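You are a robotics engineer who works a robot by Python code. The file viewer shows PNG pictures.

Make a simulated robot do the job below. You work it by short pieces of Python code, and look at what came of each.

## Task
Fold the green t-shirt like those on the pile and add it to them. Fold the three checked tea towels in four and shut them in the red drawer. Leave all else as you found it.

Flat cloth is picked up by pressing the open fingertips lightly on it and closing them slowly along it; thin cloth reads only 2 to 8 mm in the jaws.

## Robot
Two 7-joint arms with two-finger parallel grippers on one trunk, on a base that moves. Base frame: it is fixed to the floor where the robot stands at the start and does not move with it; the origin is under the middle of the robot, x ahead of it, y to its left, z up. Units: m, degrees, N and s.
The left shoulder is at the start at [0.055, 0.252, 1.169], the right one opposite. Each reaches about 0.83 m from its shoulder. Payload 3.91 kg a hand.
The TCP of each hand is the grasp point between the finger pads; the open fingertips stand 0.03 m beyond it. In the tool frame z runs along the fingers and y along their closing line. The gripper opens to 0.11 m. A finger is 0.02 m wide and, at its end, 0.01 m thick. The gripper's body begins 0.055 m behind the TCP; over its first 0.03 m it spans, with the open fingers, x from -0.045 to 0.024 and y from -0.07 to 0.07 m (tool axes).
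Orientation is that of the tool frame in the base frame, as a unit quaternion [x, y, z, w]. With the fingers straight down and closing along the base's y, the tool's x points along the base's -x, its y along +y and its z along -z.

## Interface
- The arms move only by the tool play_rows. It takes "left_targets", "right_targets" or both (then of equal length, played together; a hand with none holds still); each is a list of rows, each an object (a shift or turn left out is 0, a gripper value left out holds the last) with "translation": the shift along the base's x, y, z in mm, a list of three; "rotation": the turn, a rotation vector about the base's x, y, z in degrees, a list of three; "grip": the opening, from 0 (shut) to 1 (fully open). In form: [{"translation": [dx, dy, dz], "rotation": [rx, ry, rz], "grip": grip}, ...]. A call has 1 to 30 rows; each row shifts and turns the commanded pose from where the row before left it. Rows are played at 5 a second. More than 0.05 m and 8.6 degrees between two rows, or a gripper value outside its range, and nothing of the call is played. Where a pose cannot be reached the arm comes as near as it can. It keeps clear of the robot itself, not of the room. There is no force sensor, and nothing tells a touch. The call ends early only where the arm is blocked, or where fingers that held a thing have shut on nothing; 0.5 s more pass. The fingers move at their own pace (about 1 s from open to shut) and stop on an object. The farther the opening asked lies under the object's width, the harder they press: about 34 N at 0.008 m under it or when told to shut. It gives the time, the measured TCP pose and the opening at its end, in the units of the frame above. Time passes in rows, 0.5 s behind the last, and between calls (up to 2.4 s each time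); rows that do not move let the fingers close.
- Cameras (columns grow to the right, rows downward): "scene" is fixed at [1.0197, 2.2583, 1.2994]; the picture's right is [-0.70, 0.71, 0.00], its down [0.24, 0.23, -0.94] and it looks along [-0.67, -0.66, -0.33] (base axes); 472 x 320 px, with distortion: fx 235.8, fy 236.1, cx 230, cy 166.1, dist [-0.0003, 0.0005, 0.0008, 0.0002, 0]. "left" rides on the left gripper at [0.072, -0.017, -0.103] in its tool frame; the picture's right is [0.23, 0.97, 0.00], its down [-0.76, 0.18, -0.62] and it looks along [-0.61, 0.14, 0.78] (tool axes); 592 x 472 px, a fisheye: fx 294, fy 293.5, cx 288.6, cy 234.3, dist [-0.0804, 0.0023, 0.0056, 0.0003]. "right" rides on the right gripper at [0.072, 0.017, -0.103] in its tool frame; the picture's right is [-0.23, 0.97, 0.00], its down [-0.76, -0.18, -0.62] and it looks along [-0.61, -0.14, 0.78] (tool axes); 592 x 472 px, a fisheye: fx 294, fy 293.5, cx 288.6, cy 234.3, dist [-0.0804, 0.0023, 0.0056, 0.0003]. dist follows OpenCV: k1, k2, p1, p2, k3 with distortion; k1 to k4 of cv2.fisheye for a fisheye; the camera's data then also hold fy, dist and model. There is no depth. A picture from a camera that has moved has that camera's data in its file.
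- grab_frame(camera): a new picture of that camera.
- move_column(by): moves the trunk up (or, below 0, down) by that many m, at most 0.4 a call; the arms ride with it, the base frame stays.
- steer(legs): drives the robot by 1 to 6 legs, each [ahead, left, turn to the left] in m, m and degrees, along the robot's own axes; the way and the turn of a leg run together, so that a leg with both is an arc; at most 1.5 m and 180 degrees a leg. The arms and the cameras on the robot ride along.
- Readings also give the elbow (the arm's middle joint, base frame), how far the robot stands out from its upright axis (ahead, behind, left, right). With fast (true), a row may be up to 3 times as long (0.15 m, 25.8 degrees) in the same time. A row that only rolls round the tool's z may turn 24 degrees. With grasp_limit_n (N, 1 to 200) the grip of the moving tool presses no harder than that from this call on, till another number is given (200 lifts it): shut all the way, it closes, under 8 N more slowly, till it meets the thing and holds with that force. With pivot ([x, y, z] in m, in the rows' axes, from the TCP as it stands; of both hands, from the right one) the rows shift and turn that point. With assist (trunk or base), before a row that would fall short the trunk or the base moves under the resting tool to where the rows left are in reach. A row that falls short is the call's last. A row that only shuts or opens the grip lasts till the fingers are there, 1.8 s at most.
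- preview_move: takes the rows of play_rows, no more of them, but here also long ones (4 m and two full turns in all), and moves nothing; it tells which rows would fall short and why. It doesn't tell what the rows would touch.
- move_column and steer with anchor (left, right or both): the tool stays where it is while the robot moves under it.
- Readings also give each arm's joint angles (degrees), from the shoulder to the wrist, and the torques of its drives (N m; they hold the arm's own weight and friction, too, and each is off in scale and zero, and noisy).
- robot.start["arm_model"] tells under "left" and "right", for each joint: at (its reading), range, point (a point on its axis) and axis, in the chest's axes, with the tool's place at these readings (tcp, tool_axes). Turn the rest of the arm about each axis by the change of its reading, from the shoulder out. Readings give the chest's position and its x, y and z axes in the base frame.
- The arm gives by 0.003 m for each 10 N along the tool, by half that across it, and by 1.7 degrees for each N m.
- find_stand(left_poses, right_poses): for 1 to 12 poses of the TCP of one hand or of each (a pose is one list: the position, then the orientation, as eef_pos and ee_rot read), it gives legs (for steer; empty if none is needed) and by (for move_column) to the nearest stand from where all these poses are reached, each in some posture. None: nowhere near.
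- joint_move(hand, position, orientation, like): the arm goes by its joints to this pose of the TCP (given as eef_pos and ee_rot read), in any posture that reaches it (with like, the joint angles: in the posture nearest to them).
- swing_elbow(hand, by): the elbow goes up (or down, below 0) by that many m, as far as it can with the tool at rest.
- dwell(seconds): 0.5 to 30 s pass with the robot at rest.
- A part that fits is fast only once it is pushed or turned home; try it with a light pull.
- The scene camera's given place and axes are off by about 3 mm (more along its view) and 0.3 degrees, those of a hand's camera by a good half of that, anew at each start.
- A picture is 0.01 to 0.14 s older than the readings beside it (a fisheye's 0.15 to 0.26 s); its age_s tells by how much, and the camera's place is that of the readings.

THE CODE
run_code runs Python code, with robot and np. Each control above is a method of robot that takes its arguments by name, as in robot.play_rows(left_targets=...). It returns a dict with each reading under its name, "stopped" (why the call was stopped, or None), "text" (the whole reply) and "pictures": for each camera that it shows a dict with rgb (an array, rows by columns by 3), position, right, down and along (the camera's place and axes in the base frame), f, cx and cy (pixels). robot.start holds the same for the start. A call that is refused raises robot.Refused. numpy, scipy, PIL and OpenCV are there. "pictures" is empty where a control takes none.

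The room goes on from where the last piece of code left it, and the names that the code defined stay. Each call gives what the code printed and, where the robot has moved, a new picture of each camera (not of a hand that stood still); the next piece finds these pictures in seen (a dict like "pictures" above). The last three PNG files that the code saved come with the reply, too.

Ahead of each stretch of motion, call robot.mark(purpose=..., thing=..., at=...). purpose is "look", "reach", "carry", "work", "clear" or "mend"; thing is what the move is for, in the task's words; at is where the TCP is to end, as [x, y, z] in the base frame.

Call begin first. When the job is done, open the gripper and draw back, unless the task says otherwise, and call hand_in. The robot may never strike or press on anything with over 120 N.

Request:
begin()

```text
The code runs in /workdir/runs/start0.
clock: 0.0
left_eef_pos: [0.497, -0.0073, 0.93]
left_ee_rot: [0.002, 1.0, 0.003, 0.001]
left_width: 0.1101
left_joint angles: [98.8, 9.1, -78.9, 84.3, 74.5, -97.2, 72.6]
left_joint torques: [18.29, -3.37, 7.88, 1.9, -0.35, 0.06, -0.18]
left_elbow: [0.379, 0.2751, 1.0912]
right_eef_pos: [0.27, -0.3827, 0.8286]
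right_ee_rot: [0.002, 1.0, -0.002, 0.002]
right_width: 0.1101
right_joint angles: [-13.2, 86.8, 3.1, 136.8, 62.3, -69.8, 50.9]
right_joint torques: [5.91, 9.94, 6.17, 3.68, 0.08, -0.11, -0.06]
right_elbow: [0.0688, -0.5839, 1.1381]
trunk travel left (down, up): [-0.43, 0.085]
robot x, y, heading: [-0.0001, 0.0009, 0.3]
stands out: [0.54, 0.28, 0.34, 0.66]
chest position: [0.0368, 0.0001, 1.1771]
chest axes: [[0.9172, 0.0, -0.3984], [0.0, 1.0, 0.0], [0.3984, 0.0, 0.9172]]
at 0 s; pictures: scene, right, left
```

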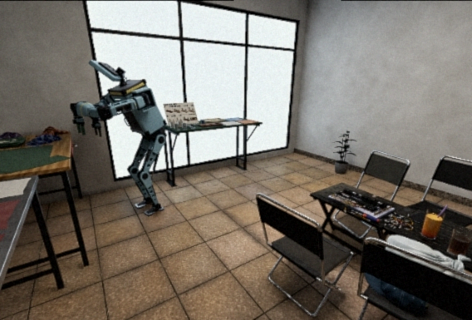

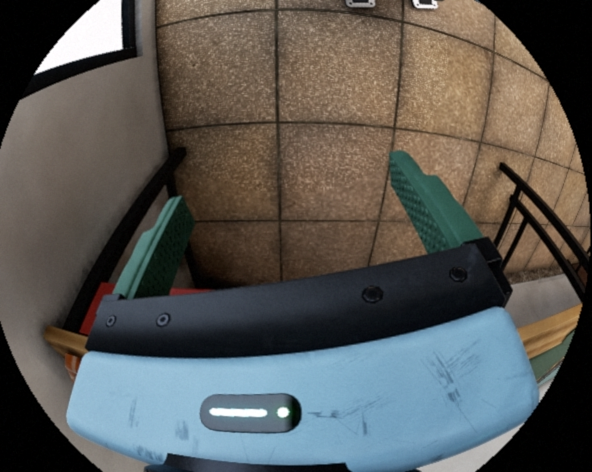

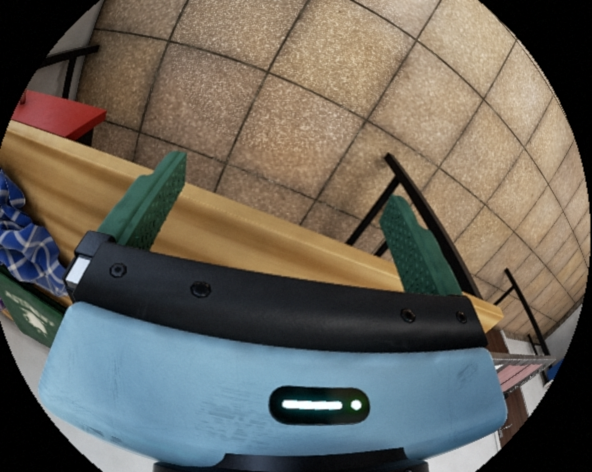

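```python
import numpy as np, cv2, json
from PIL import Image
S=robot.start
for k,v in S.items():
    if k not in('pictures','text'): print(k, v)
for c,p in S['pictures'].items():
    print(c,{k:(v if k!='rgb' else v.shape) for k,v in p.items()})
im=S['pictures']['scene']['rgb']
Image.fromarray(im[60:300,0:240]).resize((1200,1200),Image.LANCZOS).save('a.png')
```

```text
stopped None
clock 0.0
left_eef_pos [0.497, -0.0073, 0.93]
left_ee_rot [0.002, 1.0, 0.003, 0.001]
left_width 0.1101
left_joint angles [98.8, 9.1, -78.9, 84.3, 74.5, -97.2, 72.6]
left_joint torques [18.29, -3.37, 7.88, 1.9, -0.35, 0.06, -0.18]
left_elbow [0.379, 0.2751, 1.0912]
right_eef_pos [0.27, -0.3827, 0.8286]
right_ee_rot [0.002, 1.0, -0.002, 0.002]
right_width 0.1101
right_joint angles [-13.2, 86.8, 3.1, 136.8, 62.3, -69.8, 50.9]
right_joint torques [5.91, 9.94, 6.17, 3.68, 0.08, -0.11, -0.06]
right_elbow [0.0688, -0.5839, 1.1381]
trunk travel left (down, up) [-0.43, 0.085]
robot x, y, heading [-0.0001, 0.0009, 0.3]
stands out [0.54, 0.28, 0.34, 0.66]
chest position [0.0368, 0.0001, 1.1771]
chest axes [[0.9172, 0.0, -0.3984], [0.0, 1.0, 0.0], [0.3984, 0.0, 0.9172]]
arm_model {'left': {'at': [98.83, 9.07, -78.88, 84.25, 74.49, -97.24, 72.56], 'range': [[-66.0, 170.0], [-23.0, 147.0], [-147.0, 147.0], [2.0, 144.0], [-164.0, 164.0], [-115.0, 115.0], [-172.0, 172.0]], 'point': [[0.02, 0.182, 0.0], [0.02, 0.252, 0.0], [0.1174, 0.2677, 0.0151], [0.3484, 0.2754, 0.0569], [0.3989, 0.1898, 0.0832], [0.4449, -0.0083, 0.1309], [0.4669, -0.008, 0.0805]], 'axis': [[0.0, -1.0, 0.0], [-0.1535, 0.0, 0.9882], [-0.9758, -0.1577, -0.1516], [0.1806, -0.1905, -0.9649], [-0.2204, 0.9483, -0.2285], [-0.8753, -0.2956, -0.3827], [-0.3993, -0.0048, 0.9168]], 'slides': [False, False, False, False, False, False, False], 'tcp':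 [0.5208, -0.0074, -0.0433], 'tool_axes': [[-0.9168, 0.0043, -0.3992], [0.002, 1.0, 0.0061], [0.3993, 0.0048, -0.9168]]}, 'right': {'at': [-13.16, 86.8, 3.13, 136.76, 62.25, -69.79, 50.91], 'range': [[-66.0, 170.0], [-23.0, 147.0], [-147.0, 147.0], [2.0, 144.0], [-164.0, 164.0], [-115.0, 115.0], [-172.0, 172.0]], 'point': [[0.02, -0.182, 0.0], [0.02, -0.252, 0.0], [0.0187, -0.3517, -0.0054], [0.0453, -0.5844, -0.0233], [0.1338, -0.5337, -0.0361], [0.2766, -0.3822, -0.0528], [0.2987, -0.3823, -0.1031]], 'axis': [[0.0, -1.0, 0.0], [-0.9737, 0.0, 0.2276], [-0.0127, -0.9984, -0.0544], [0.1738, -0.0558, 0.9832], [0.6838, 0.7253, -0.0797], [0.7081, -0.6333, 0.3124], [0.4014, -0.003, -0.9159]], 'slides': [False, False, False, False, False, False, False], 'tcp': [0.3529, -0.3827, -0.2268], 'tool_axes': [[-0.9159, 0.0036, -0.4014], [0.0045, 1.0, -0.0013], [0.4014, -0.003, -0.9159]]}}
scene {'position': array([1.0197, 2.2583, 1.2994]), 'right': array([-0.7023,  0.7118,  0.    ]), 'down': array([ 0.2356,  0.2324, -0.9437]), 'along': array([-0.6717, -0.6628, -0.3309]), 'f': 235.8, 'cx': 230.0, 'cy': 166.1, 'fy': 236.1, 'dist': array([-0.0003,  0.0005,  0.0008,  0.0002,  0.    ]), 'model': 'radial', 'age_s': 0.048, 'rgb': (320, 472, 3)}
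right {'position': array([ 0.1975, -0.3651,  0.9318]), 'right': array([ 0.2299,  0.9732, -0.0021]), 'down': array([ 0.7583, -0.1778,  0.6273]), 'along': array([ 0.6101, -0.1459, -0.7788]), 'f': 294.0, 'cx': 288.6, 'cy': 234.3, 'fy': 293.5, 'dist': array([-0.0804,  0.0023,  0.0056,  0.0003]), 'model': 'fisheye', 'age_s': 0.216, 'rgb': (472, 592, 3)}
left {'position': array([ 0.4237, -0.0245,  1.0338]), 'right': array([-0.2239,  0.9746,  0.0038]), 'down': array([0.7607, 0.1723, 0.6258]), 'along': array([ 0.6092,  0.143 , -0.78  ]), 'f': 294.0, 'cx': 288.6, 'cy': 234.3, 'fy': 293.5, 'dist': array([-0.0804,  0.0023,  0.0056,  0.0003]), 'model': 'fisheye', 'age_s': 0.206, 'rgb': (472, 592, 3)}
at 0 s; pictures: a.png
```

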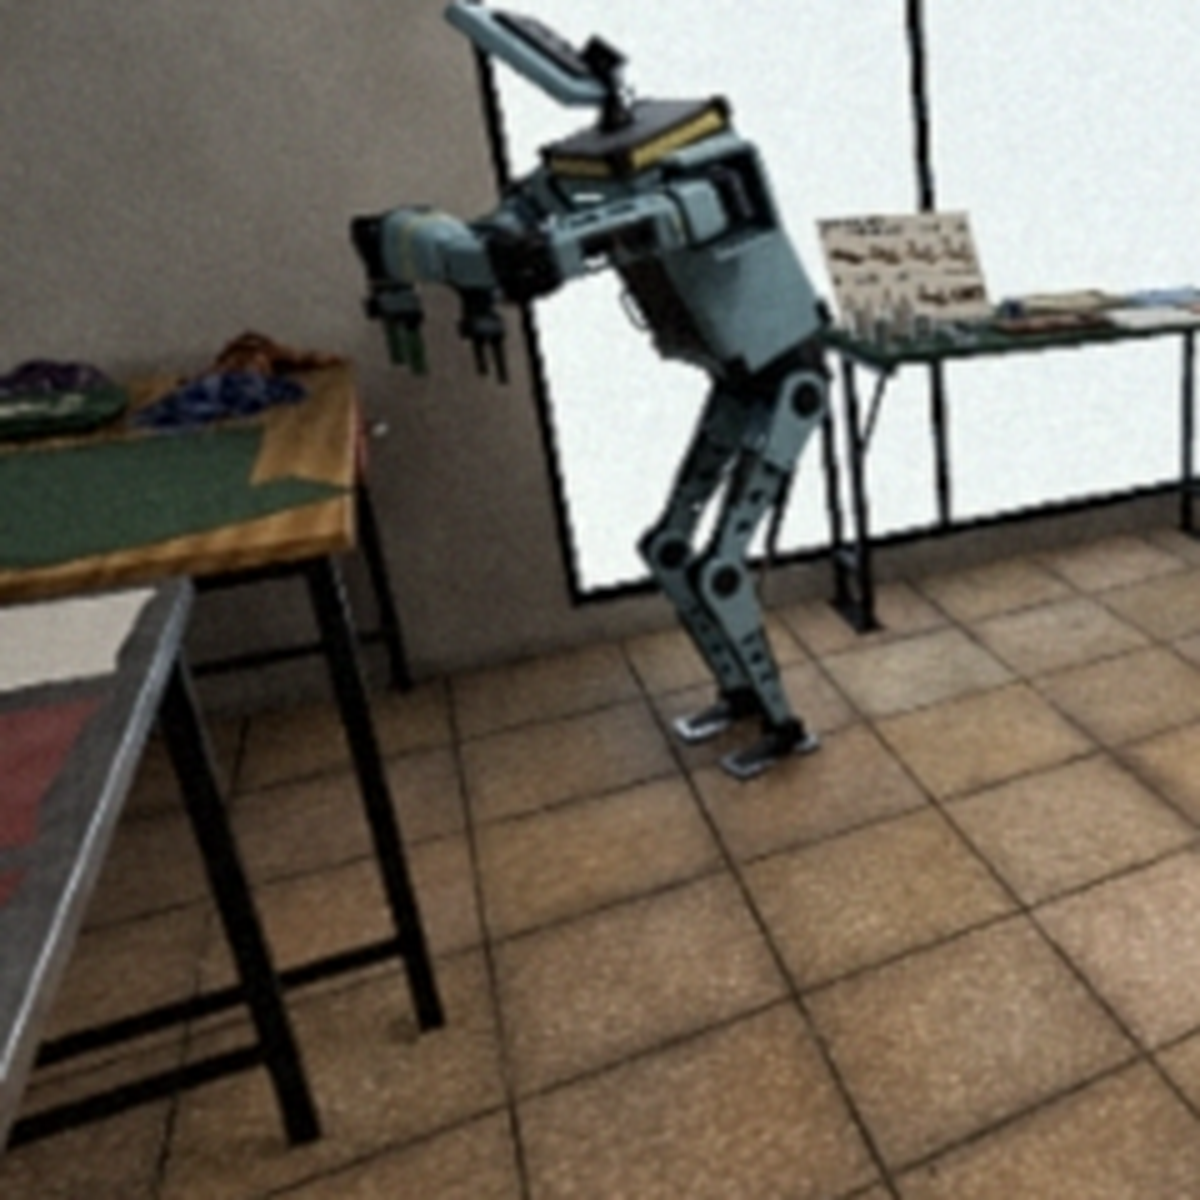

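```python
from scipy.spatial.transform import Rotation as R
def Kd(p):
    return np.array([[p['f'],0,p['cx']],[0,p['fy'],p['cy']],[0,0,1.]]), np.array(p['dist'],float)
def Rc(p): return np.stack([p['right'],p['down'],p['along']],1).astype(float)
def ray(p,uv):
    uv=np.array(uv,float).reshape(-1,2)
    K,D=Kd(p)
    if p['model']=='fisheye':
        x=(uv[:,0]-K[0,2])/K[0,0]; y=(uv[:,1]-K[1,2])/K[1,1]
        td=np.hypot(x,y); th=td.copy()
        for _ in range(20):
            f=th*(1+D[0]*th**2+D[1]*th**4+D[2]*th**6+D[3]*th**8)-td
            df=1+3*D[0]*th**2+5*D[1]*th**4+7*D[2]*th**6+9*D[3]*th**8
            th-=f/df
        s=np.sin(th)/np.maximum(td,1e-9)
        d=np.stack([x*s,y*s,np.cos(th)],1)
    else:
        n=cv2.undistortPoints(uv.reshape(-1,1,2),K,D).reshape(-1,2)
        d=np.c_[n,np.ones(len(n))]; d/=np.linalg.norm(d,axis=1)[:,None]
    return d@Rc(p).T
def onz(p,uv,z):
    d=ray(p,uv); t=(z-p['position'][2])/d[:,2]
    return np.array(p['position'])+d*t[:,None]
def proj(p,P):
    P=np.array(P,float).reshape(-1,3)
    c=(P-np.array(p['position']))@Rc(p); K,D=Kd(p)
    if p['model']=='fisheye':
        r=np.hypot(c[:,0],c[:,1]); th=np.arctan2(r,c[:,2])
        td=th*(1+D[0]*th**2+D[1]*th**4+D[2]*th**6+D[3]*th**8)
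        s=td/np.maximum(r,1e-9)
        uv=np.stack([K[0,0]*c[:,0]*s+K[0,2],K[1,1]*c[:,1]*s+K[1,2]],1)
        uv[th>1.5]=-1e4
        return uv
    uv=cv2.projectPoints(c,np.zeros(3),np.zeros(3),K,D)[0].reshape(-1,2)
    uv[c[:,2]<0.05]=-1e4
    return uv
def tri(obs):
    A=np.zeros((3,3));b=np.zeros(3);L=[]
    for p,uv in obs:
        d=ray(p,uv)[0]; M=np.eye(3)-np.outer(d,d); A+=M; b+=M@np.array(p['position']); L.append((M,np.array(p['position'])))
    X=np.linalg.solve(A,b)
    return X,[float(np.linalg.norm(M@(X-o))) for M,o in L]
def ortho(p,z,xr,yr,res=0.001,grid=0.1,name=None):
    # up = +x, left = +y
    xs=np.arange(xr[1],xr[0],-res); ys=np.arange(yr[1],yr[0],-res)
    X,Y=np.meshgrid(xs,ys,indexing='ij')
    uv=proj(p,np.stack([X.ravel(),Y.ravel(),np.full(X.size,z)],1)).astype(np.float32)
    im=cv2.remap(np.ascontiguousarray(p['rgb']),uv[:,0].reshape(X.shape),uv[:,1].reshape(X.shape),cv2.INTER_CUBIC)
    if grid:
        im=im.copy(); ov=im.copy()
        for x in np.arange(np.ceil(xr[0]/grid)*grid,xr[1],grid):
            r=int(round((xr[1]-x)/res)); cv2.line(ov,(0,r),(im.shape[1],r),(255,255,0),1)
        for y in np.arange(np.ceil(yr[0]/grid)*grid,yr[1],grid):
            c=int(round((yr[1]-y)/res)); cv2.line(ov,(c,0),(c,im.shape[0]),(255,255,0),1)
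        im=cv2.addWeighted(im,0.65,ov,0.35,0)
        for x in np.arange(np.ceil(xr[0]/grid)*grid,xr[1],grid):
            r=int(round((xr[1]-x)/res)); cv2.putText(im,'%.2f'%x,(2,r-2),0,0.42,(0,255,255),1)
        for y in np.arange(np.ceil(yr[0]/grid)*grid,yr[1],grid):
            c=int(round((yr[1]-y)/res)); cv2.putText(im,'%.2f'%y,(c+2,12),0,0.42,(0,255,255),1)
    if name: Image.fromarray(im).save(name)
    return im
def gam(im,g=0.7): return (255*(im/255.)**g).astype(np.uint8)
np.set_printoptions(precision=4,suppress=True,linewidth=160)
r=robot.grab_frame(camera='scene'); print(r.keys())
fr=[robot.grab_frame(camera='scene')['pictures']['scene']['rgb'].astype(float) for i in range(8)]
print(np.std(fr,0).mean())
sc=dict(S['pictures']['scene']); sc['rgb']=np.mean(fr,0).astype(np.uint8)
Image.fromarray(gam(sc['rgb'][110:210,0:110])).resize((1100,1000),Image.BICUBIC).save('a.png')
L0=S['pictures']['left'];R0=S['pictures']['right']
print(tri([(sc,(70.5,168)),(L0,(502,316))]))
print(tri([(sc,(70,132)),(R0,(48,328))]))
print(onz(sc,[(86,266),(80,198),(60,288)],0))
```

```text
dict_keys(['stopped', 'text', 'taken', 'pictures'])
2.0961117589759044
(array([0.7278, 0.5163, 0.7868]), [0.005383829302413467, 0.0053838293024135965])
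(array([ 0.4187, -0.8344,  0.7873]), [0.0031386186632007705, 0.0031386186632009335])
[[ 0.7644  0.4788  0.    ]
 [ 0.472  -0.8175  0.    ]
 [ 0.9495  0.5793  0.    ]]
at 0 s; pictures: a.png
```

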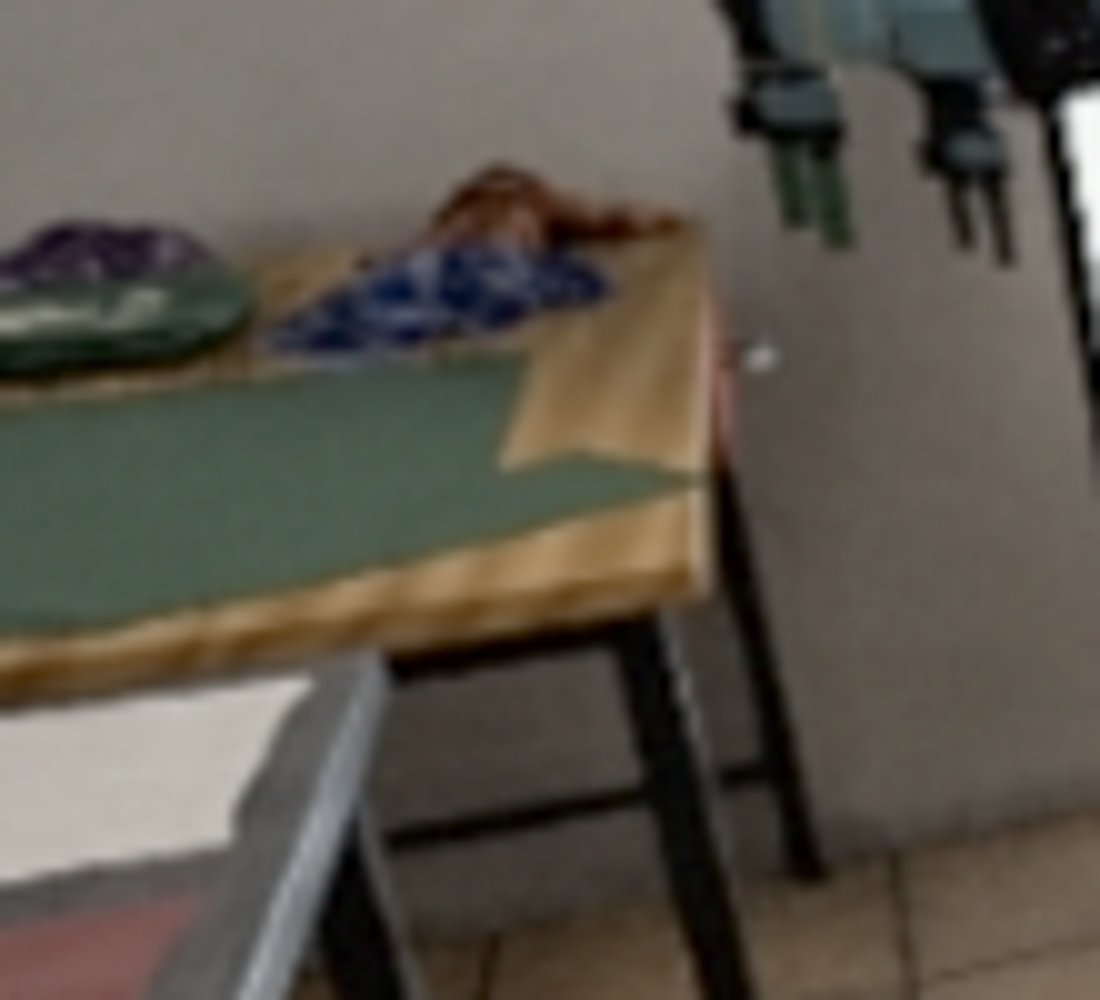

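```python
a=ortho(sc,0.795,(0.2,1.6),(-1.1,1.0),0.002,0.2)
b=ortho(L0,0.795,(0.2,1.6),(-1.1,1.0),0.002,0.2)
Image.fromarray(gam(a)).save('a.png');Image.fromarray(b).save('b.png')
Image.fromarray(L0['rgb'][60:400,0:200]).resize((700,1190),Image.BICUBIC).save('c.png')
```

```text
at 0 s; pictures: a.png, b.png, c.png
```

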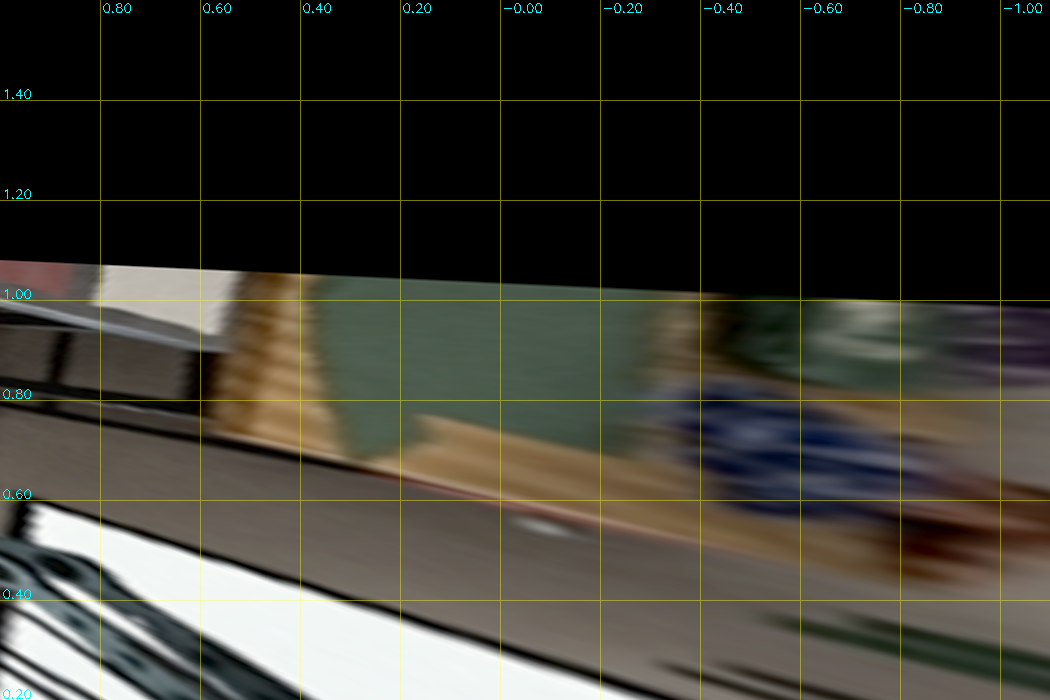

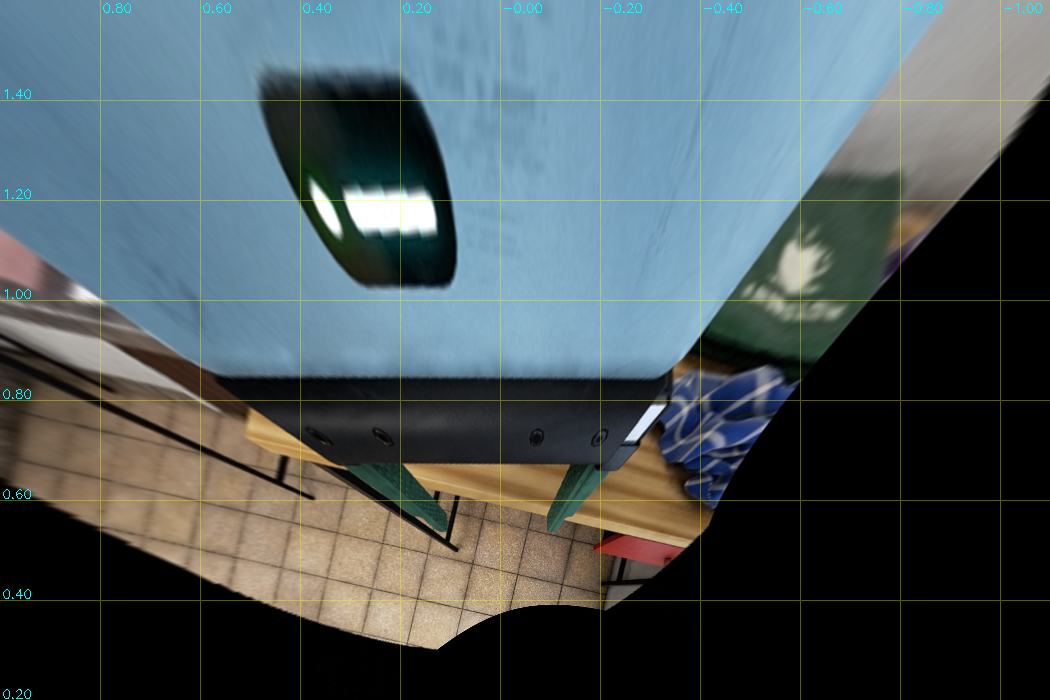

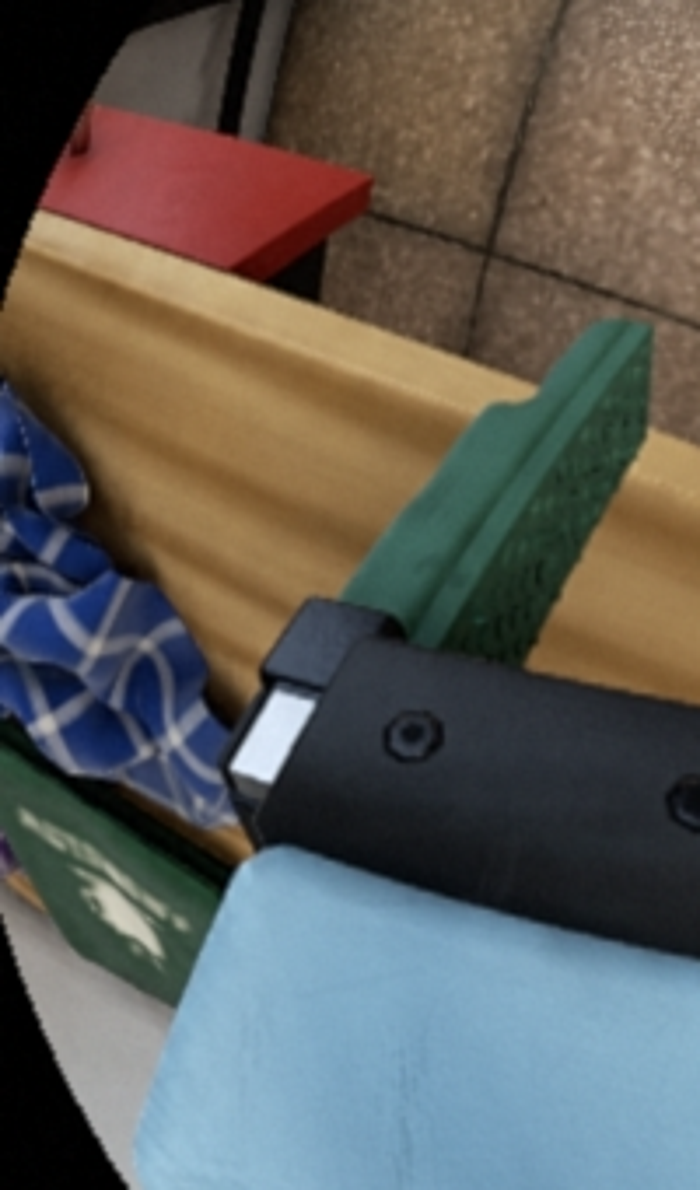

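```python
import pickle
ST={'r':S}
CMD={h:[np.array(S[h+'_eef_pos']),R.from_quat(S[h+'_ee_rot']),1.0] for h in('left','right')}
def upd(r,sync=False):
    ST['r']=r
    if sync:
        for h in('left','right'):
            CMD[h][0]=np.array(r[h+'_eef_pos']);CMD[h][1]=R.from_quat(r[h+'_ee_rot'])
    return r
DOWN=R.from_quat([0,1,0,0])
def ori(yaw=0,tilt=0,roll=0):
    # yaw about base z, tilt>0: fingers lean forward (about the closing line), roll about the forward axis
    return R.from_euler('z',yaw,degrees=True)*R.from_euler('x',roll,degrees=True)*R.from_euler('y',-tilt,degrees=True)*DOWN
def rows_to(p0,q0,p1,q1,n,g0=None,g1=None):
    rv=(q1*q0.inv()).as_rotvec(degrees=True)
    out=[]
    for i in range(n):
        d={'translation':((p1-p0)/n*1000).tolist(),'rotation':(rv/n).tolist()}
        if g1 is not None: d['grip']=float(g0+(g1-g0)*(i+1)/n)
        out.append(d)
    return out
pl,ql=np.array([0.50,0.10,1.20]),ori(0,25)
pr,qr=np.array([0.42,-0.30,1.20]),ori(0,25)
r=robot.preview_move(left_targets=rows_to(*CMD['left'][:2],pl,ql,10),right_targets=rows_to(*CMD['right'][:2],pr,qr,10))
print(r['text'])
print(r.keys())
```

```text
every row is in reach
dict_keys(['stopped', 'text', 'every row is in reach', 'pictures'])
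at 0 s; pictures: scene
```

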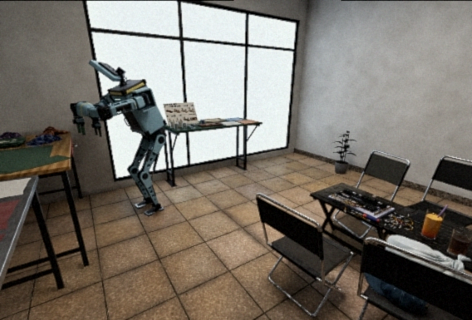

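```python
from scipy.spatial.transform import Slerp
def brief(r):
    s='t=%.1f stopped=%s base=%s chest=%s'%(r.get('clock',-1),r.get('stopped'),r.get('robot x, y, heading'),r.get('chest position'))
    for h in('left','right'):
        if h+'_eef_pos' in r:
            s+='\n %s p=%s w=%.4f q=%s elbow=%s err=%s'%(h,np.array(r[h+'_eef_pos']),r[h+'_width'],r[h+'_joint angles'],r[h+'_elbow'],((np.array(r[h+'_eef_pos'])-CMD[h][0])*1000).round(1))
    print(s)
def mkrows(h,poses):
    p,q,g=CMD[h]; rows=[]
    for (p1,q1,g1) in poses:
        p1=np.array(p1,float)
        d={'translation':((p1-p)*1000).tolist(),'rotation':(q1*q.inv()).as_rotvec(degrees=True).tolist()}
        if g1 is not None: d['grip']=float(np.clip(g1,0,1))
        rows.append(d); p,q=p1,q1
    return rows
def play(L=None,Rr=None,preview=False,quiet=False,**kw):
    n=len(L) if L else len(Rr)
    if preview:
        out=[]
        a={}
        k=max(1,int(np.ceil(n/30))); idx=list(range(n-1,-1,-k))[::-1]
        if L: a['left_targets']=mkrows('left',[L[i] for i in idx])
        if Rr: a['right_targets']=mkrows('right',[Rr[i] for i in idx])
        r=robot.preview_move(**a); print('PREVIEW',r['text']); return r
    for i in range(0,n,30):
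        a=dict(kw)
        if L: a['left_targets']=mkrows('left',L[i:i+30])
        if Rr: a['right_targets']=mkrows('right',Rr[i:i+30])
        r=robot.play_rows(**a); upd(r)
        for h,P in(('left',L),('right',Rr)):
            if P:
                e=P[i:i+30][-1]; CMD[h][0]=np.array(e[0],float);CMD[h][1]=e[1]
                gs=[x[2] for x in P[i:i+30] if x[2] is not None]
                if gs: CMD[h][2]=gs[-1]
        if r['stopped'] or 'short' in r['text']:
            print('!!',r['text']); break
    if not quiet: brief(r)
    return r
def seg(a,b,n,ease=False):
    out=[]; sl=Slerp([0,1],R.concatenate([a[1],b[1]]))
    for i in range(1,n+1):
        t=i/n
        if ease: t=0.5*t+0.5*(3*t*t-2*t**3)
        g=None if b[2] is None else (b[2] if a[2] is None else a[2]+(b[2]-a[2])*t)
        out.append((np.array(a[0])+(np.array(b[0])-np.array(a[0]))*t,sl(t),g))
    return out
def cur(h): return (CMD[h][0].copy(),CMD[h][1],CMD[h][2])
robot.mark(purpose='look',thing='table with t-shirt, pile and tea towels',at=pl.tolist())
r=play(seg(cur('left'),(pl,ql,None),10,True),seg(cur('right'),(pr,qr,None),10,True))
print(r['text'])
V1=r['pictures']
```

```text
Traceback (most recent call last):
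  File "code5", line 50, in <module>
    r=play(seg(cur('left'),(pl,ql,None),10,True),seg(cur('right'),(pr,qr,None),10,True))
  File "code5", line 30, in play
    r=robot.play_rows(**a); upd(r)
Refused: row 5 steps farther than a row can; nothing moved
at 0 s; pictures: scene
```

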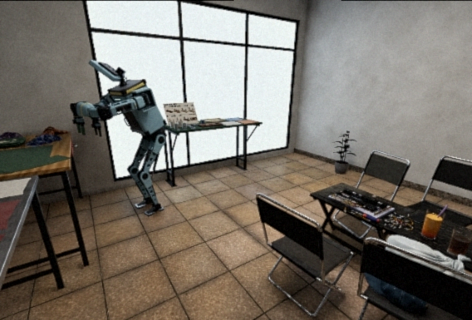

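```python
r=play(seg(cur('left'),(pl,ql,None),12,True),seg(cur('right'),(pr,qr,None),12,True))
print(r['text'])
V1=r['pictures']
```

```text
t=2.9 stopped=None base=[-0.0001, 0.0009, 0.3] chest=[0.037, 0.0003, 1.1768]
 left p=[0.5003 0.1003 1.2001] w=0.1101 q=[133.3, 28.3, -78.4, 103.3, 87.8, -99.9, 74.1] elbow=[0.342, 0.3839, 1.279] err=[0.3 0.3 0.1]
 right p=[ 0.4206 -0.2997  1.2   ] w=0.1101 q=[6.1, 121.0, 45.5, 124.2, 108.1, -76.5, 53.8] elbow=[0.132, -0.5257, 1.3439] err=[0.6 0.3 0. ]
clock: 2.9
left_eef_pos: [0.5003, 0.1003, 1.2001]
left_ee_rot: [0.003, 0.977, -0.001, 0.215]
left_width: 0.1101
left_joint angles: [133.3, 28.3, -78.4, 103.3, 87.8, -99.9, 74.1]
left_joint torques: [15.77, -1.83, 7.99, -1.07, -0.64, 0.14, -0.12]
left_elbow: [0.342, 0.3839, 1.279]
right_eef_pos: [0.4206, -0.2997, 1.2]
right_ee_rot: [-0.001, 0.976, 0.0, 0.217]
right_width: 0.1101
right_joint angles: [6.1, 121.0, 45.5, 124.2, 108.1, -76.5, 53.8]
right_joint torques: [9.35, 8.21, 6.63, -3.47, -0.32, 0.24, -0.02]
right_elbow: [0.132, -0.5257, 1.3439]
left joints allow a turn about the tool's z of: [240.0, -100.0]
right joints allow a turn about the tool's z of: [130.0, -230.0]
trunk travel left (down, up): [-0.43, 0.085]
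robot x, y, heading: [-0.0001, 0.0009, 0.3]
stands out: [0.52, 0.28, 0.45, 0.6]
chest position: [0.037, 0.0003, 1.1768]
chest axes: [[0.917, -0.0001, -0.3989], [0.0, 1.0, -0.0002], [0.3989, 0.0002, 0.917]]
at 3 s; pictures: scene, right, left
```

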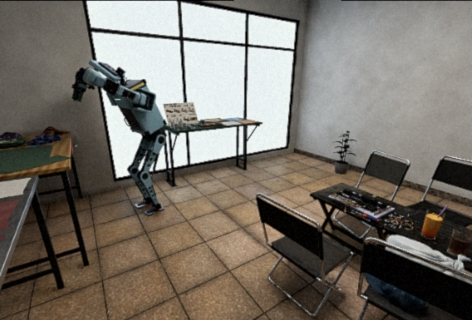

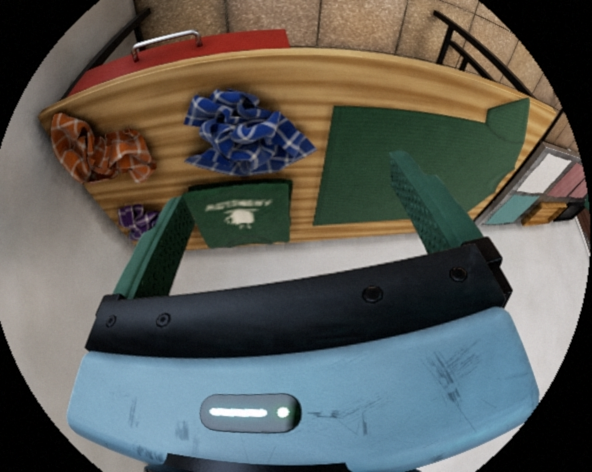

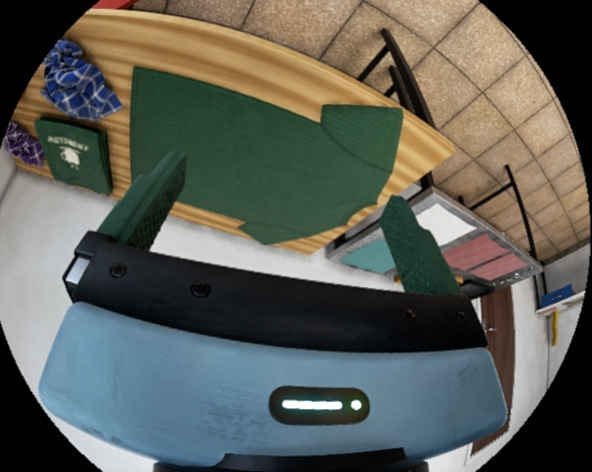

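```python
l,rr=V1['left'],V1['right']
for nm,a,b in [('hem near',(134.5,66.5),(333.5,106)),('hem far',(130,180),(313.5,224.5)),('sleeve',(403,109),(529,99)),('sleeve2',(322,105),(488,108)),('table fl',(458,149),(566,113))]:
    print(nm,tri([(l,a),(rr,b)]))
Image.fromarray(l['rgb'][0:300,0:480]).resize((1440,900),Image.BICUBIC).save('a.png')
Image.fromarray(rr['rgb'][0:270,20:592]).resize((1716,810),Image.BICUBIC).save('b.png')
a=ortho(l,0.79,(0.3,1.5),(-1.0,0.7),0.0015,0.1);b=ortho(rr,0.79,(0.3,1.5),(-1.0,0.7),0.0015,0.1)
Image.fromarray(np.vstack([a,b])).save('c.png')
```

```text
Traceback (most recent call last):
  File "code7", line 2, in <module>
    l,rr=V1['left'],V1['right']
         ~~^^^^^^^^
KeyError: 'left'
at 3 s; pictures: none, as the robot has not moved
```

```python
print(V1.keys(), seen.keys())
def grab(c): return robot.grab_frame(camera=c)['pictures'][c]
V1={c:grab(c) for c in('left','right')}
l,rr=V1['left'],V1['right']
for nm,a,b in [('hem near',(134.5,66.5),(333.5,106)),('hem far',(130,180),(313.5,224.5)),('sleeve',(403,109),(529,99)),('sleeve2',(322,105),(488,108)),('table fl',(458,149),(566,113))]:
    print(nm,tri([(l,a),(rr,b)]))
Image.fromarray(l['rgb'][0:300,0:480]).resize((1440,900),Image.BICUBIC).save('a.png')
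Image.fromarray(rr['rgb'][0:270,20:592]).resize((1716,810),Image.BICUBIC).save('b.png')
a=ortho(l,0.79,(0.3,1.5),(-1.0,0.7),0.0015,0.1);b=ortho(rr,0.79,(0.3,1.5),(-1.0,0.7),0.0015,0.1)
Image.fromarray(np.vstack([a,b])).save('c.png')
```

```text
dict_keys([]) dict_keys(['scene', 'right', 'left'])
hem near (array([ 0.6931, -0.223 ,  0.7948]), [0.0032070125312918963, 0.0032070125312919544])
hem far (array([ 1.1273, -0.3274,  0.8105]), [0.01466057104601679, 0.014660571046017002])
sleeve (array([0.6748, 0.3233, 0.809 ]), [0.005673101543380985, 0.005673101543380977])
sleeve2 (array([0.7215, 0.1727, 0.8092]), [0.0013071895262742532, 0.0013071895262745015])
table fl (array([0.6617, 0.4397, 0.8744]), [0.001200862586541789, 0.0012008625865419663])
at 3 s; pictures: a.png, b.png, c.png
```

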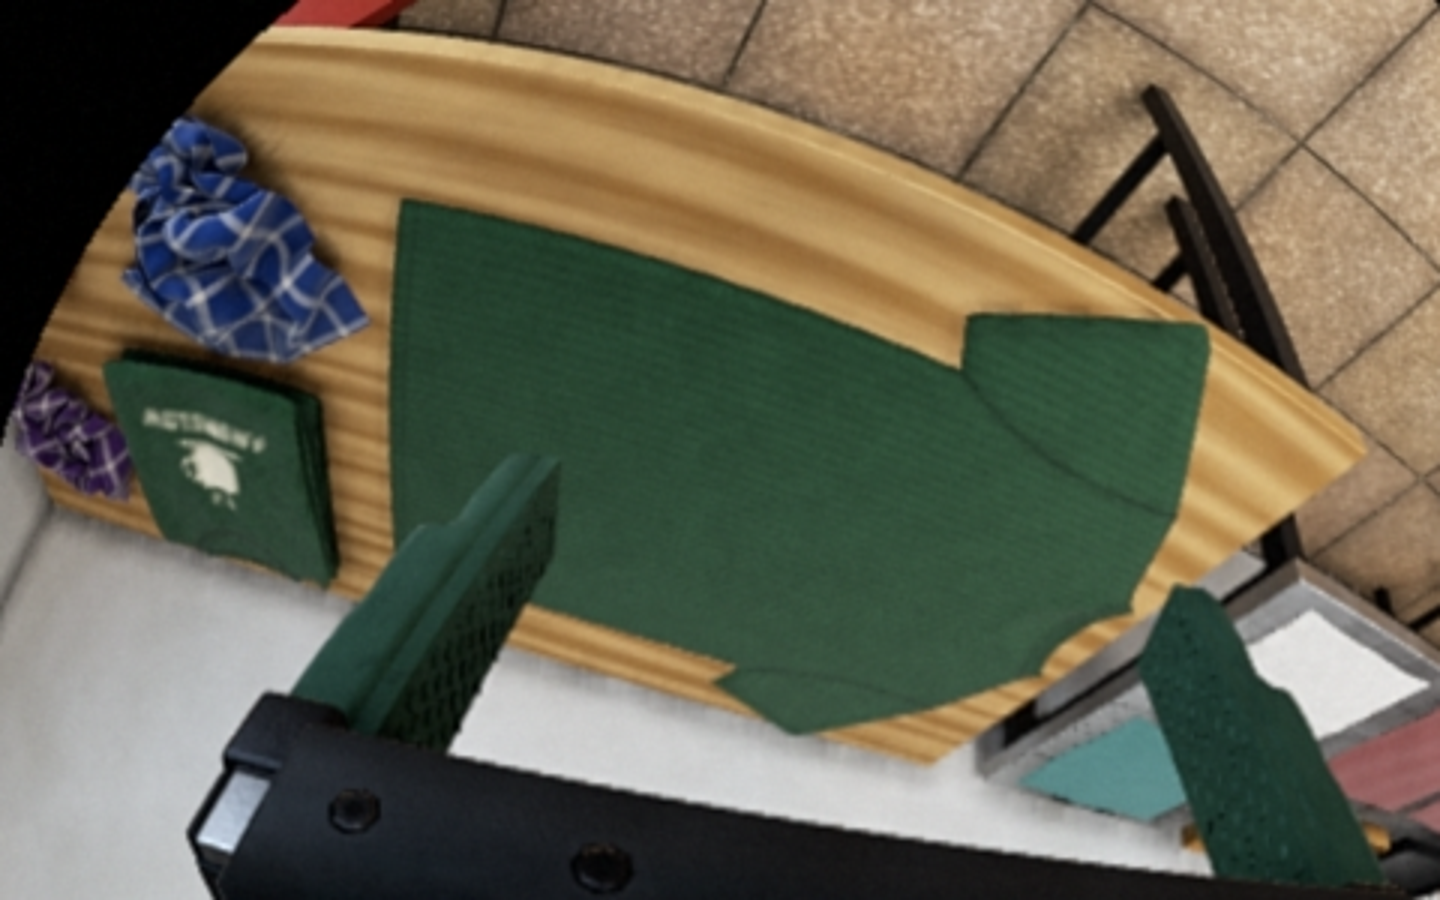

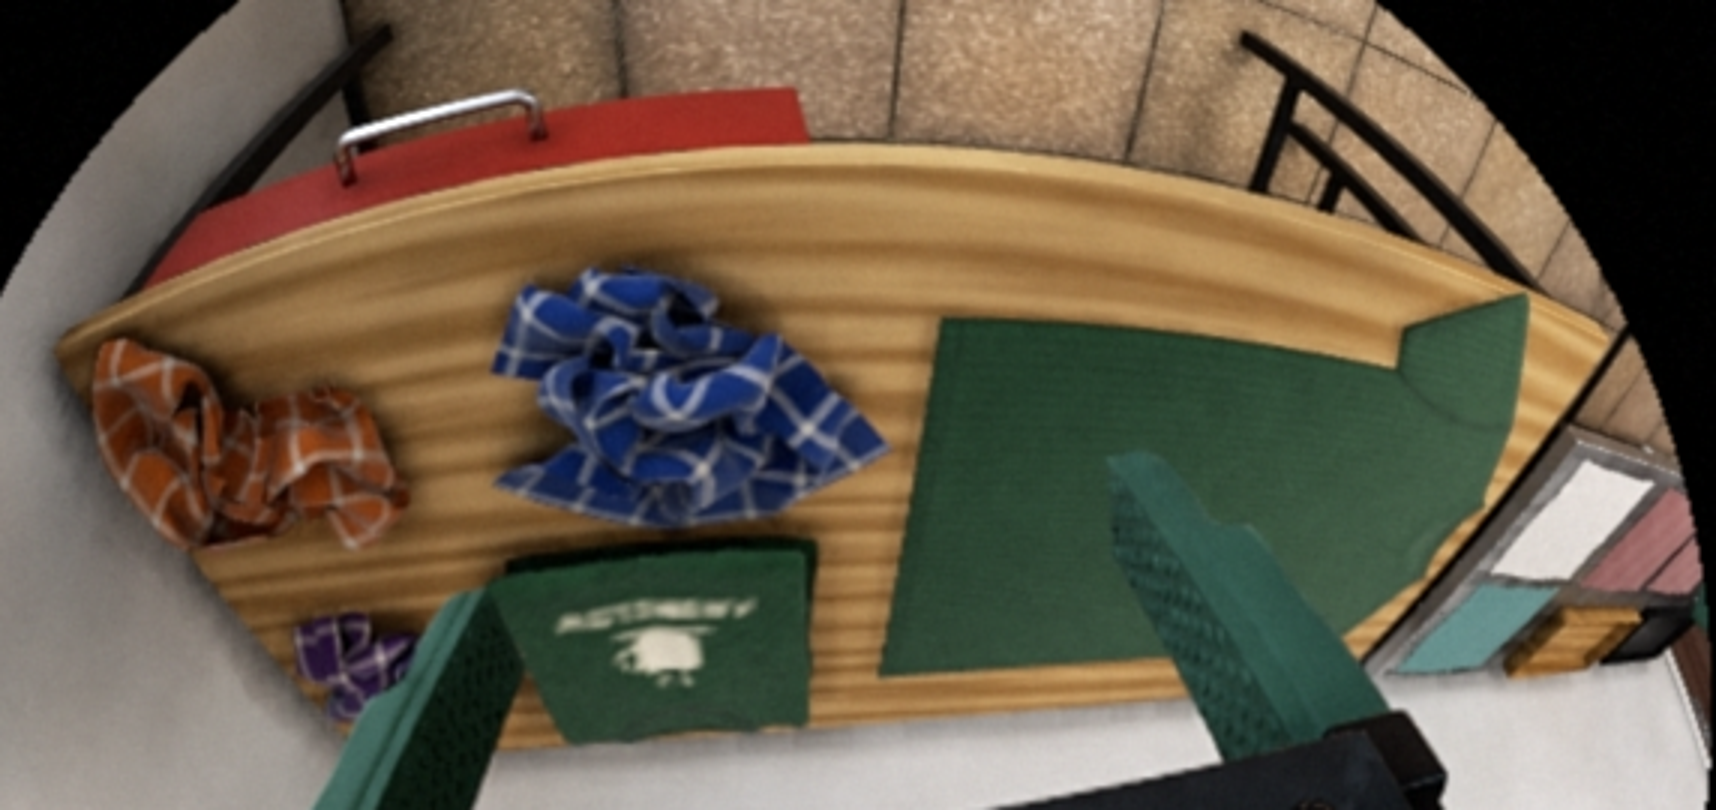

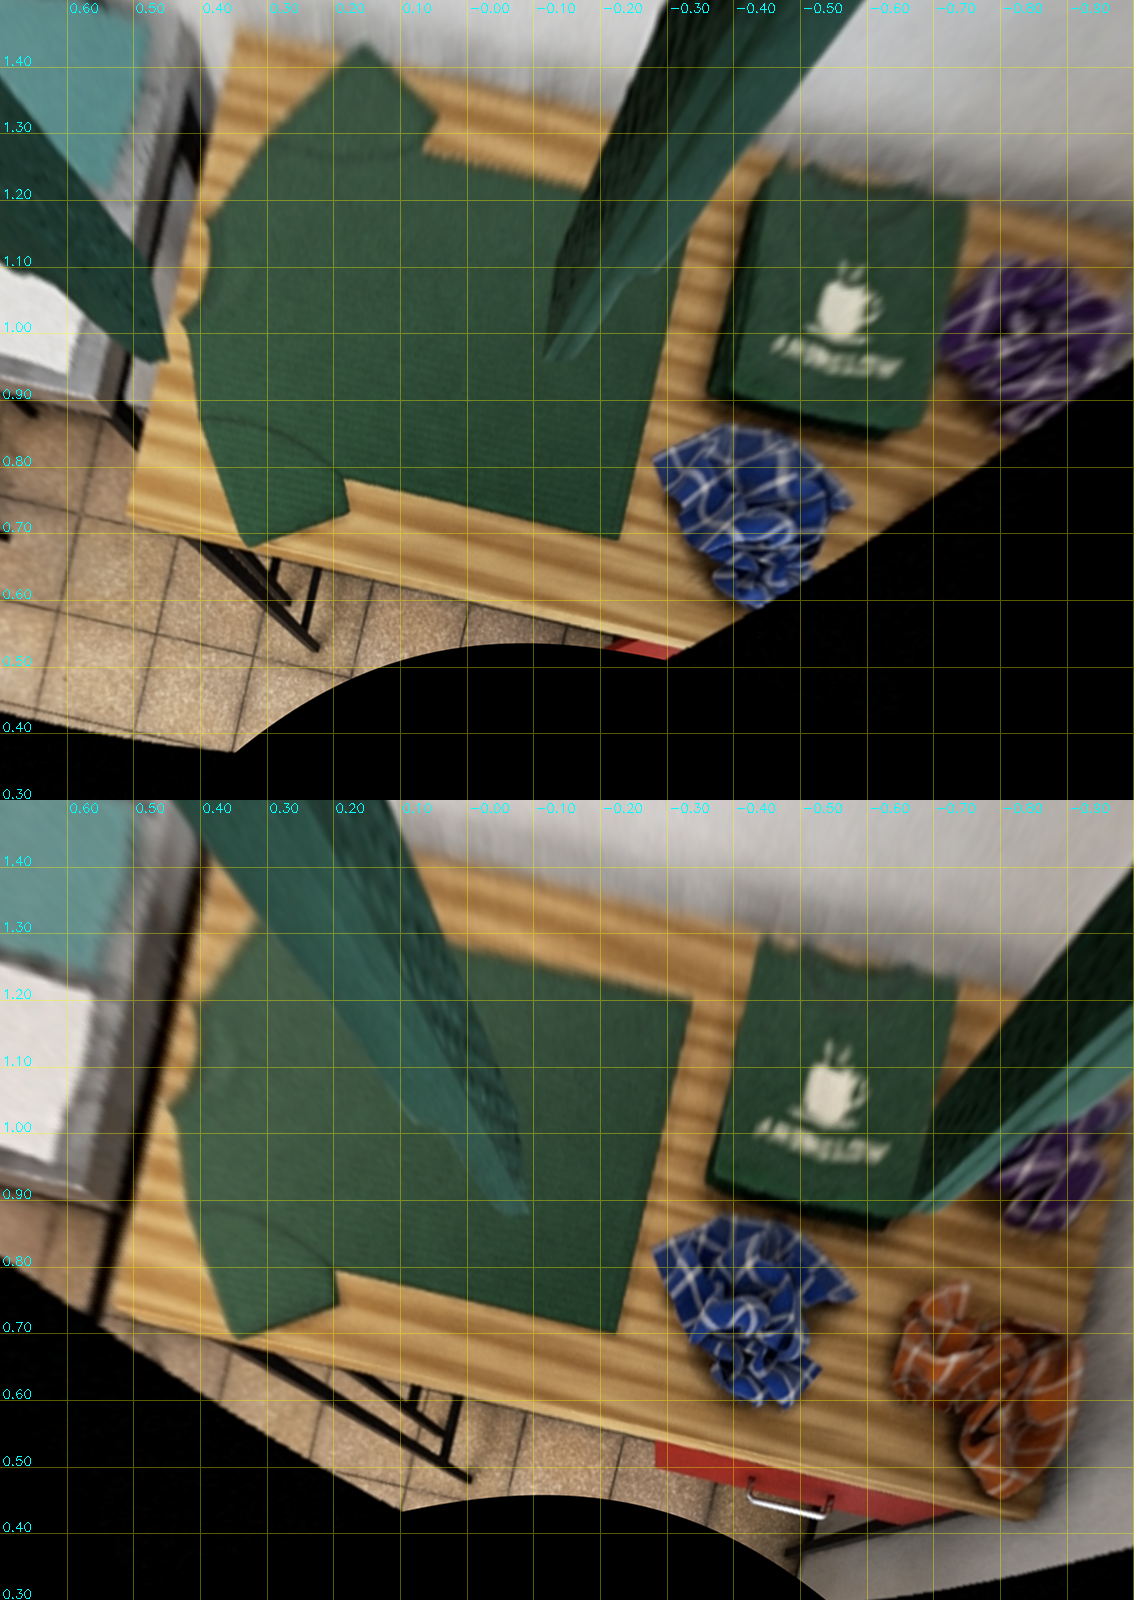

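```python
for nm,a,b in [('hem near',(401/3-.33,200/3-.33),(20+941/3-.33,318/3-.33)),('sleeve',(1207/3-.33,326/3-.33),(20+1527/3-.33,293/3-.33)),('sleeve2',(968/3-.33,314/3-.33),(20+1404/3-.33,327/3-.33)),('armpit',(962/3-.33,370/3-.33),(20+1398/3-.33,370/3-.33)),('blue corner',(369/3-.33,323/3-.33),(20+889/3-.33,449/3-.33)),('neck',(1132/3-.33,609/3-.33),(20+1484/3-.33,503/3-.33)),('tfl',(1367/3-.33,450/3-.33),(20+1612/3-.33,338/3-.33)),
   ('cup',(212/3-.33,472/3-.33),(20+668/3-.33,652/3-.33))]:
    X,e=tri([(l,a),(rr,b)]); print(nm,X,np.round(e,4), onz(l,a,0.8)[0],onz(rr,b,0.8)[0])
print(onz(rr,[(20+56/3,350/3),(20+1612/3,338/3)],0.8),onz(l,[(1367/3,450/3),(932/3,764/3),(47/3,500/3)],0.8))
```

```text
hem near [ 0.6902 -0.2237  0.7978] [0.0028 0.0028] [ 0.6855 -0.2208  0.8   ] [ 0.692  -0.2241  0.8   ]
sleeve [0.6725 0.3213 0.8077] [0.0036 0.0036] [0.6731 0.3248 0.8   ] [0.6832 0.3337 0.8   ]
sleeve2 [0.7227 0.1729 0.8079] [0.003 0.003] [0.7247 0.1744 0.8   ] [0.734  0.1825 0.8   ]
armpit [0.7744 0.1832 0.807 ] [0.0043 0.0043] [0.7746 0.1845 0.8   ] [0.7876 0.1927 0.8   ]
blue corner [ 0.8158 -0.2767  0.7951] [0.0037 0.0037] [ 0.8064 -0.2705  0.8   ] [ 0.816  -0.2772  0.8   ]
neck [1.0075 0.4234 0.8008] [0.0044 0.0044] [1.0013 0.4211 0.8   ] [1.0168 0.4306 0.8   ]
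tfl [0.7134 0.4907 0.8141] [0.0027 0.0027] [0.7201 0.5018 0.8   ] [0.7298 0.5182 0.8   ]
cup [ 0.9921 -0.5177  0.8297] [0.0035 0.0035] [ 1.027  -0.5543  0.8   ] [ 1.0458 -0.5357  0.8   ]
[[ 0.4244 -0.8372  0.8   ]
 [ 0.7311  0.5213  0.8   ]] [[ 0.7206  0.5033  0.8   ]
 [ 1.4307  0.3438  0.8   ]
 [ 1.1233 -0.9972  0.8   ]]
at 3 s; pictures: none, as the robot has not moved
```

```python
TO=np.array([0.5745,-0.163,0]); TA=-12.6; TZ=0.80
TR=R.from_euler('z',TA,degrees=True)
def T2B(p): return TO+TR.apply(np.array(p,float))
def B2T(p): return TR.inv().apply(np.array(p,float)-TO)
def tcam(p):
    q=dict(p); q['position']=B2T(p['position'])
    for k in('right','down','along'): q[k]=TR.inv().apply(np.array(p[k],float))
    return q
a=ortho(tcam(l),TZ,(-0.1,0.8),(-0.75,0.75),0.001,0.1);b=ortho(tcam(rr),TZ,(-0.1,0.8),(-0.75,0.75),0.001,0.1)
Image.fromarray(a).save('a.png');Image.fromarray(b).save('b.png')
# robot profile in the plane y=0.1
ys=0.10
xs=np.arange(0.7,-0.5,-0.002); zs=np.arange(1.7,-0.05,-0.002)
X,Z=np.meshgrid(xs,zs)
uv=proj(sc,np.stack([X.ravel(),np.full(X.size,ys),Z.ravel()],1)).astype(np.float32)
im=gam(cv2.remap(sc['rgb'],uv[:,0].reshape(X.shape),uv[:,1].reshape(X.shape),cv2.INTER_CUBIC))
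for x in np.arange(-0.4,0.7,0.1):
    c=int((0.7-x)/0.002); cv2.line(im,(c,0),(c,900),(255,255,0),1); cv2.putText(im,'%.1f'%x,(c+2,12),0,0.42,(255,0,0),1)
for z in np.arange(0,1.7,0.2):
    c=int((1.7-z)/0.002); cv2.line(im,(0,c),(900,c),(255,255,0),1); cv2.putText(im,'%.1f'%z,(2,c-2),0,0.42,(255,0,0),1)
Image.fromarray(im).save('c.png')
```

```text
at 3 s; pictures: a.png, b.png, c.png
```

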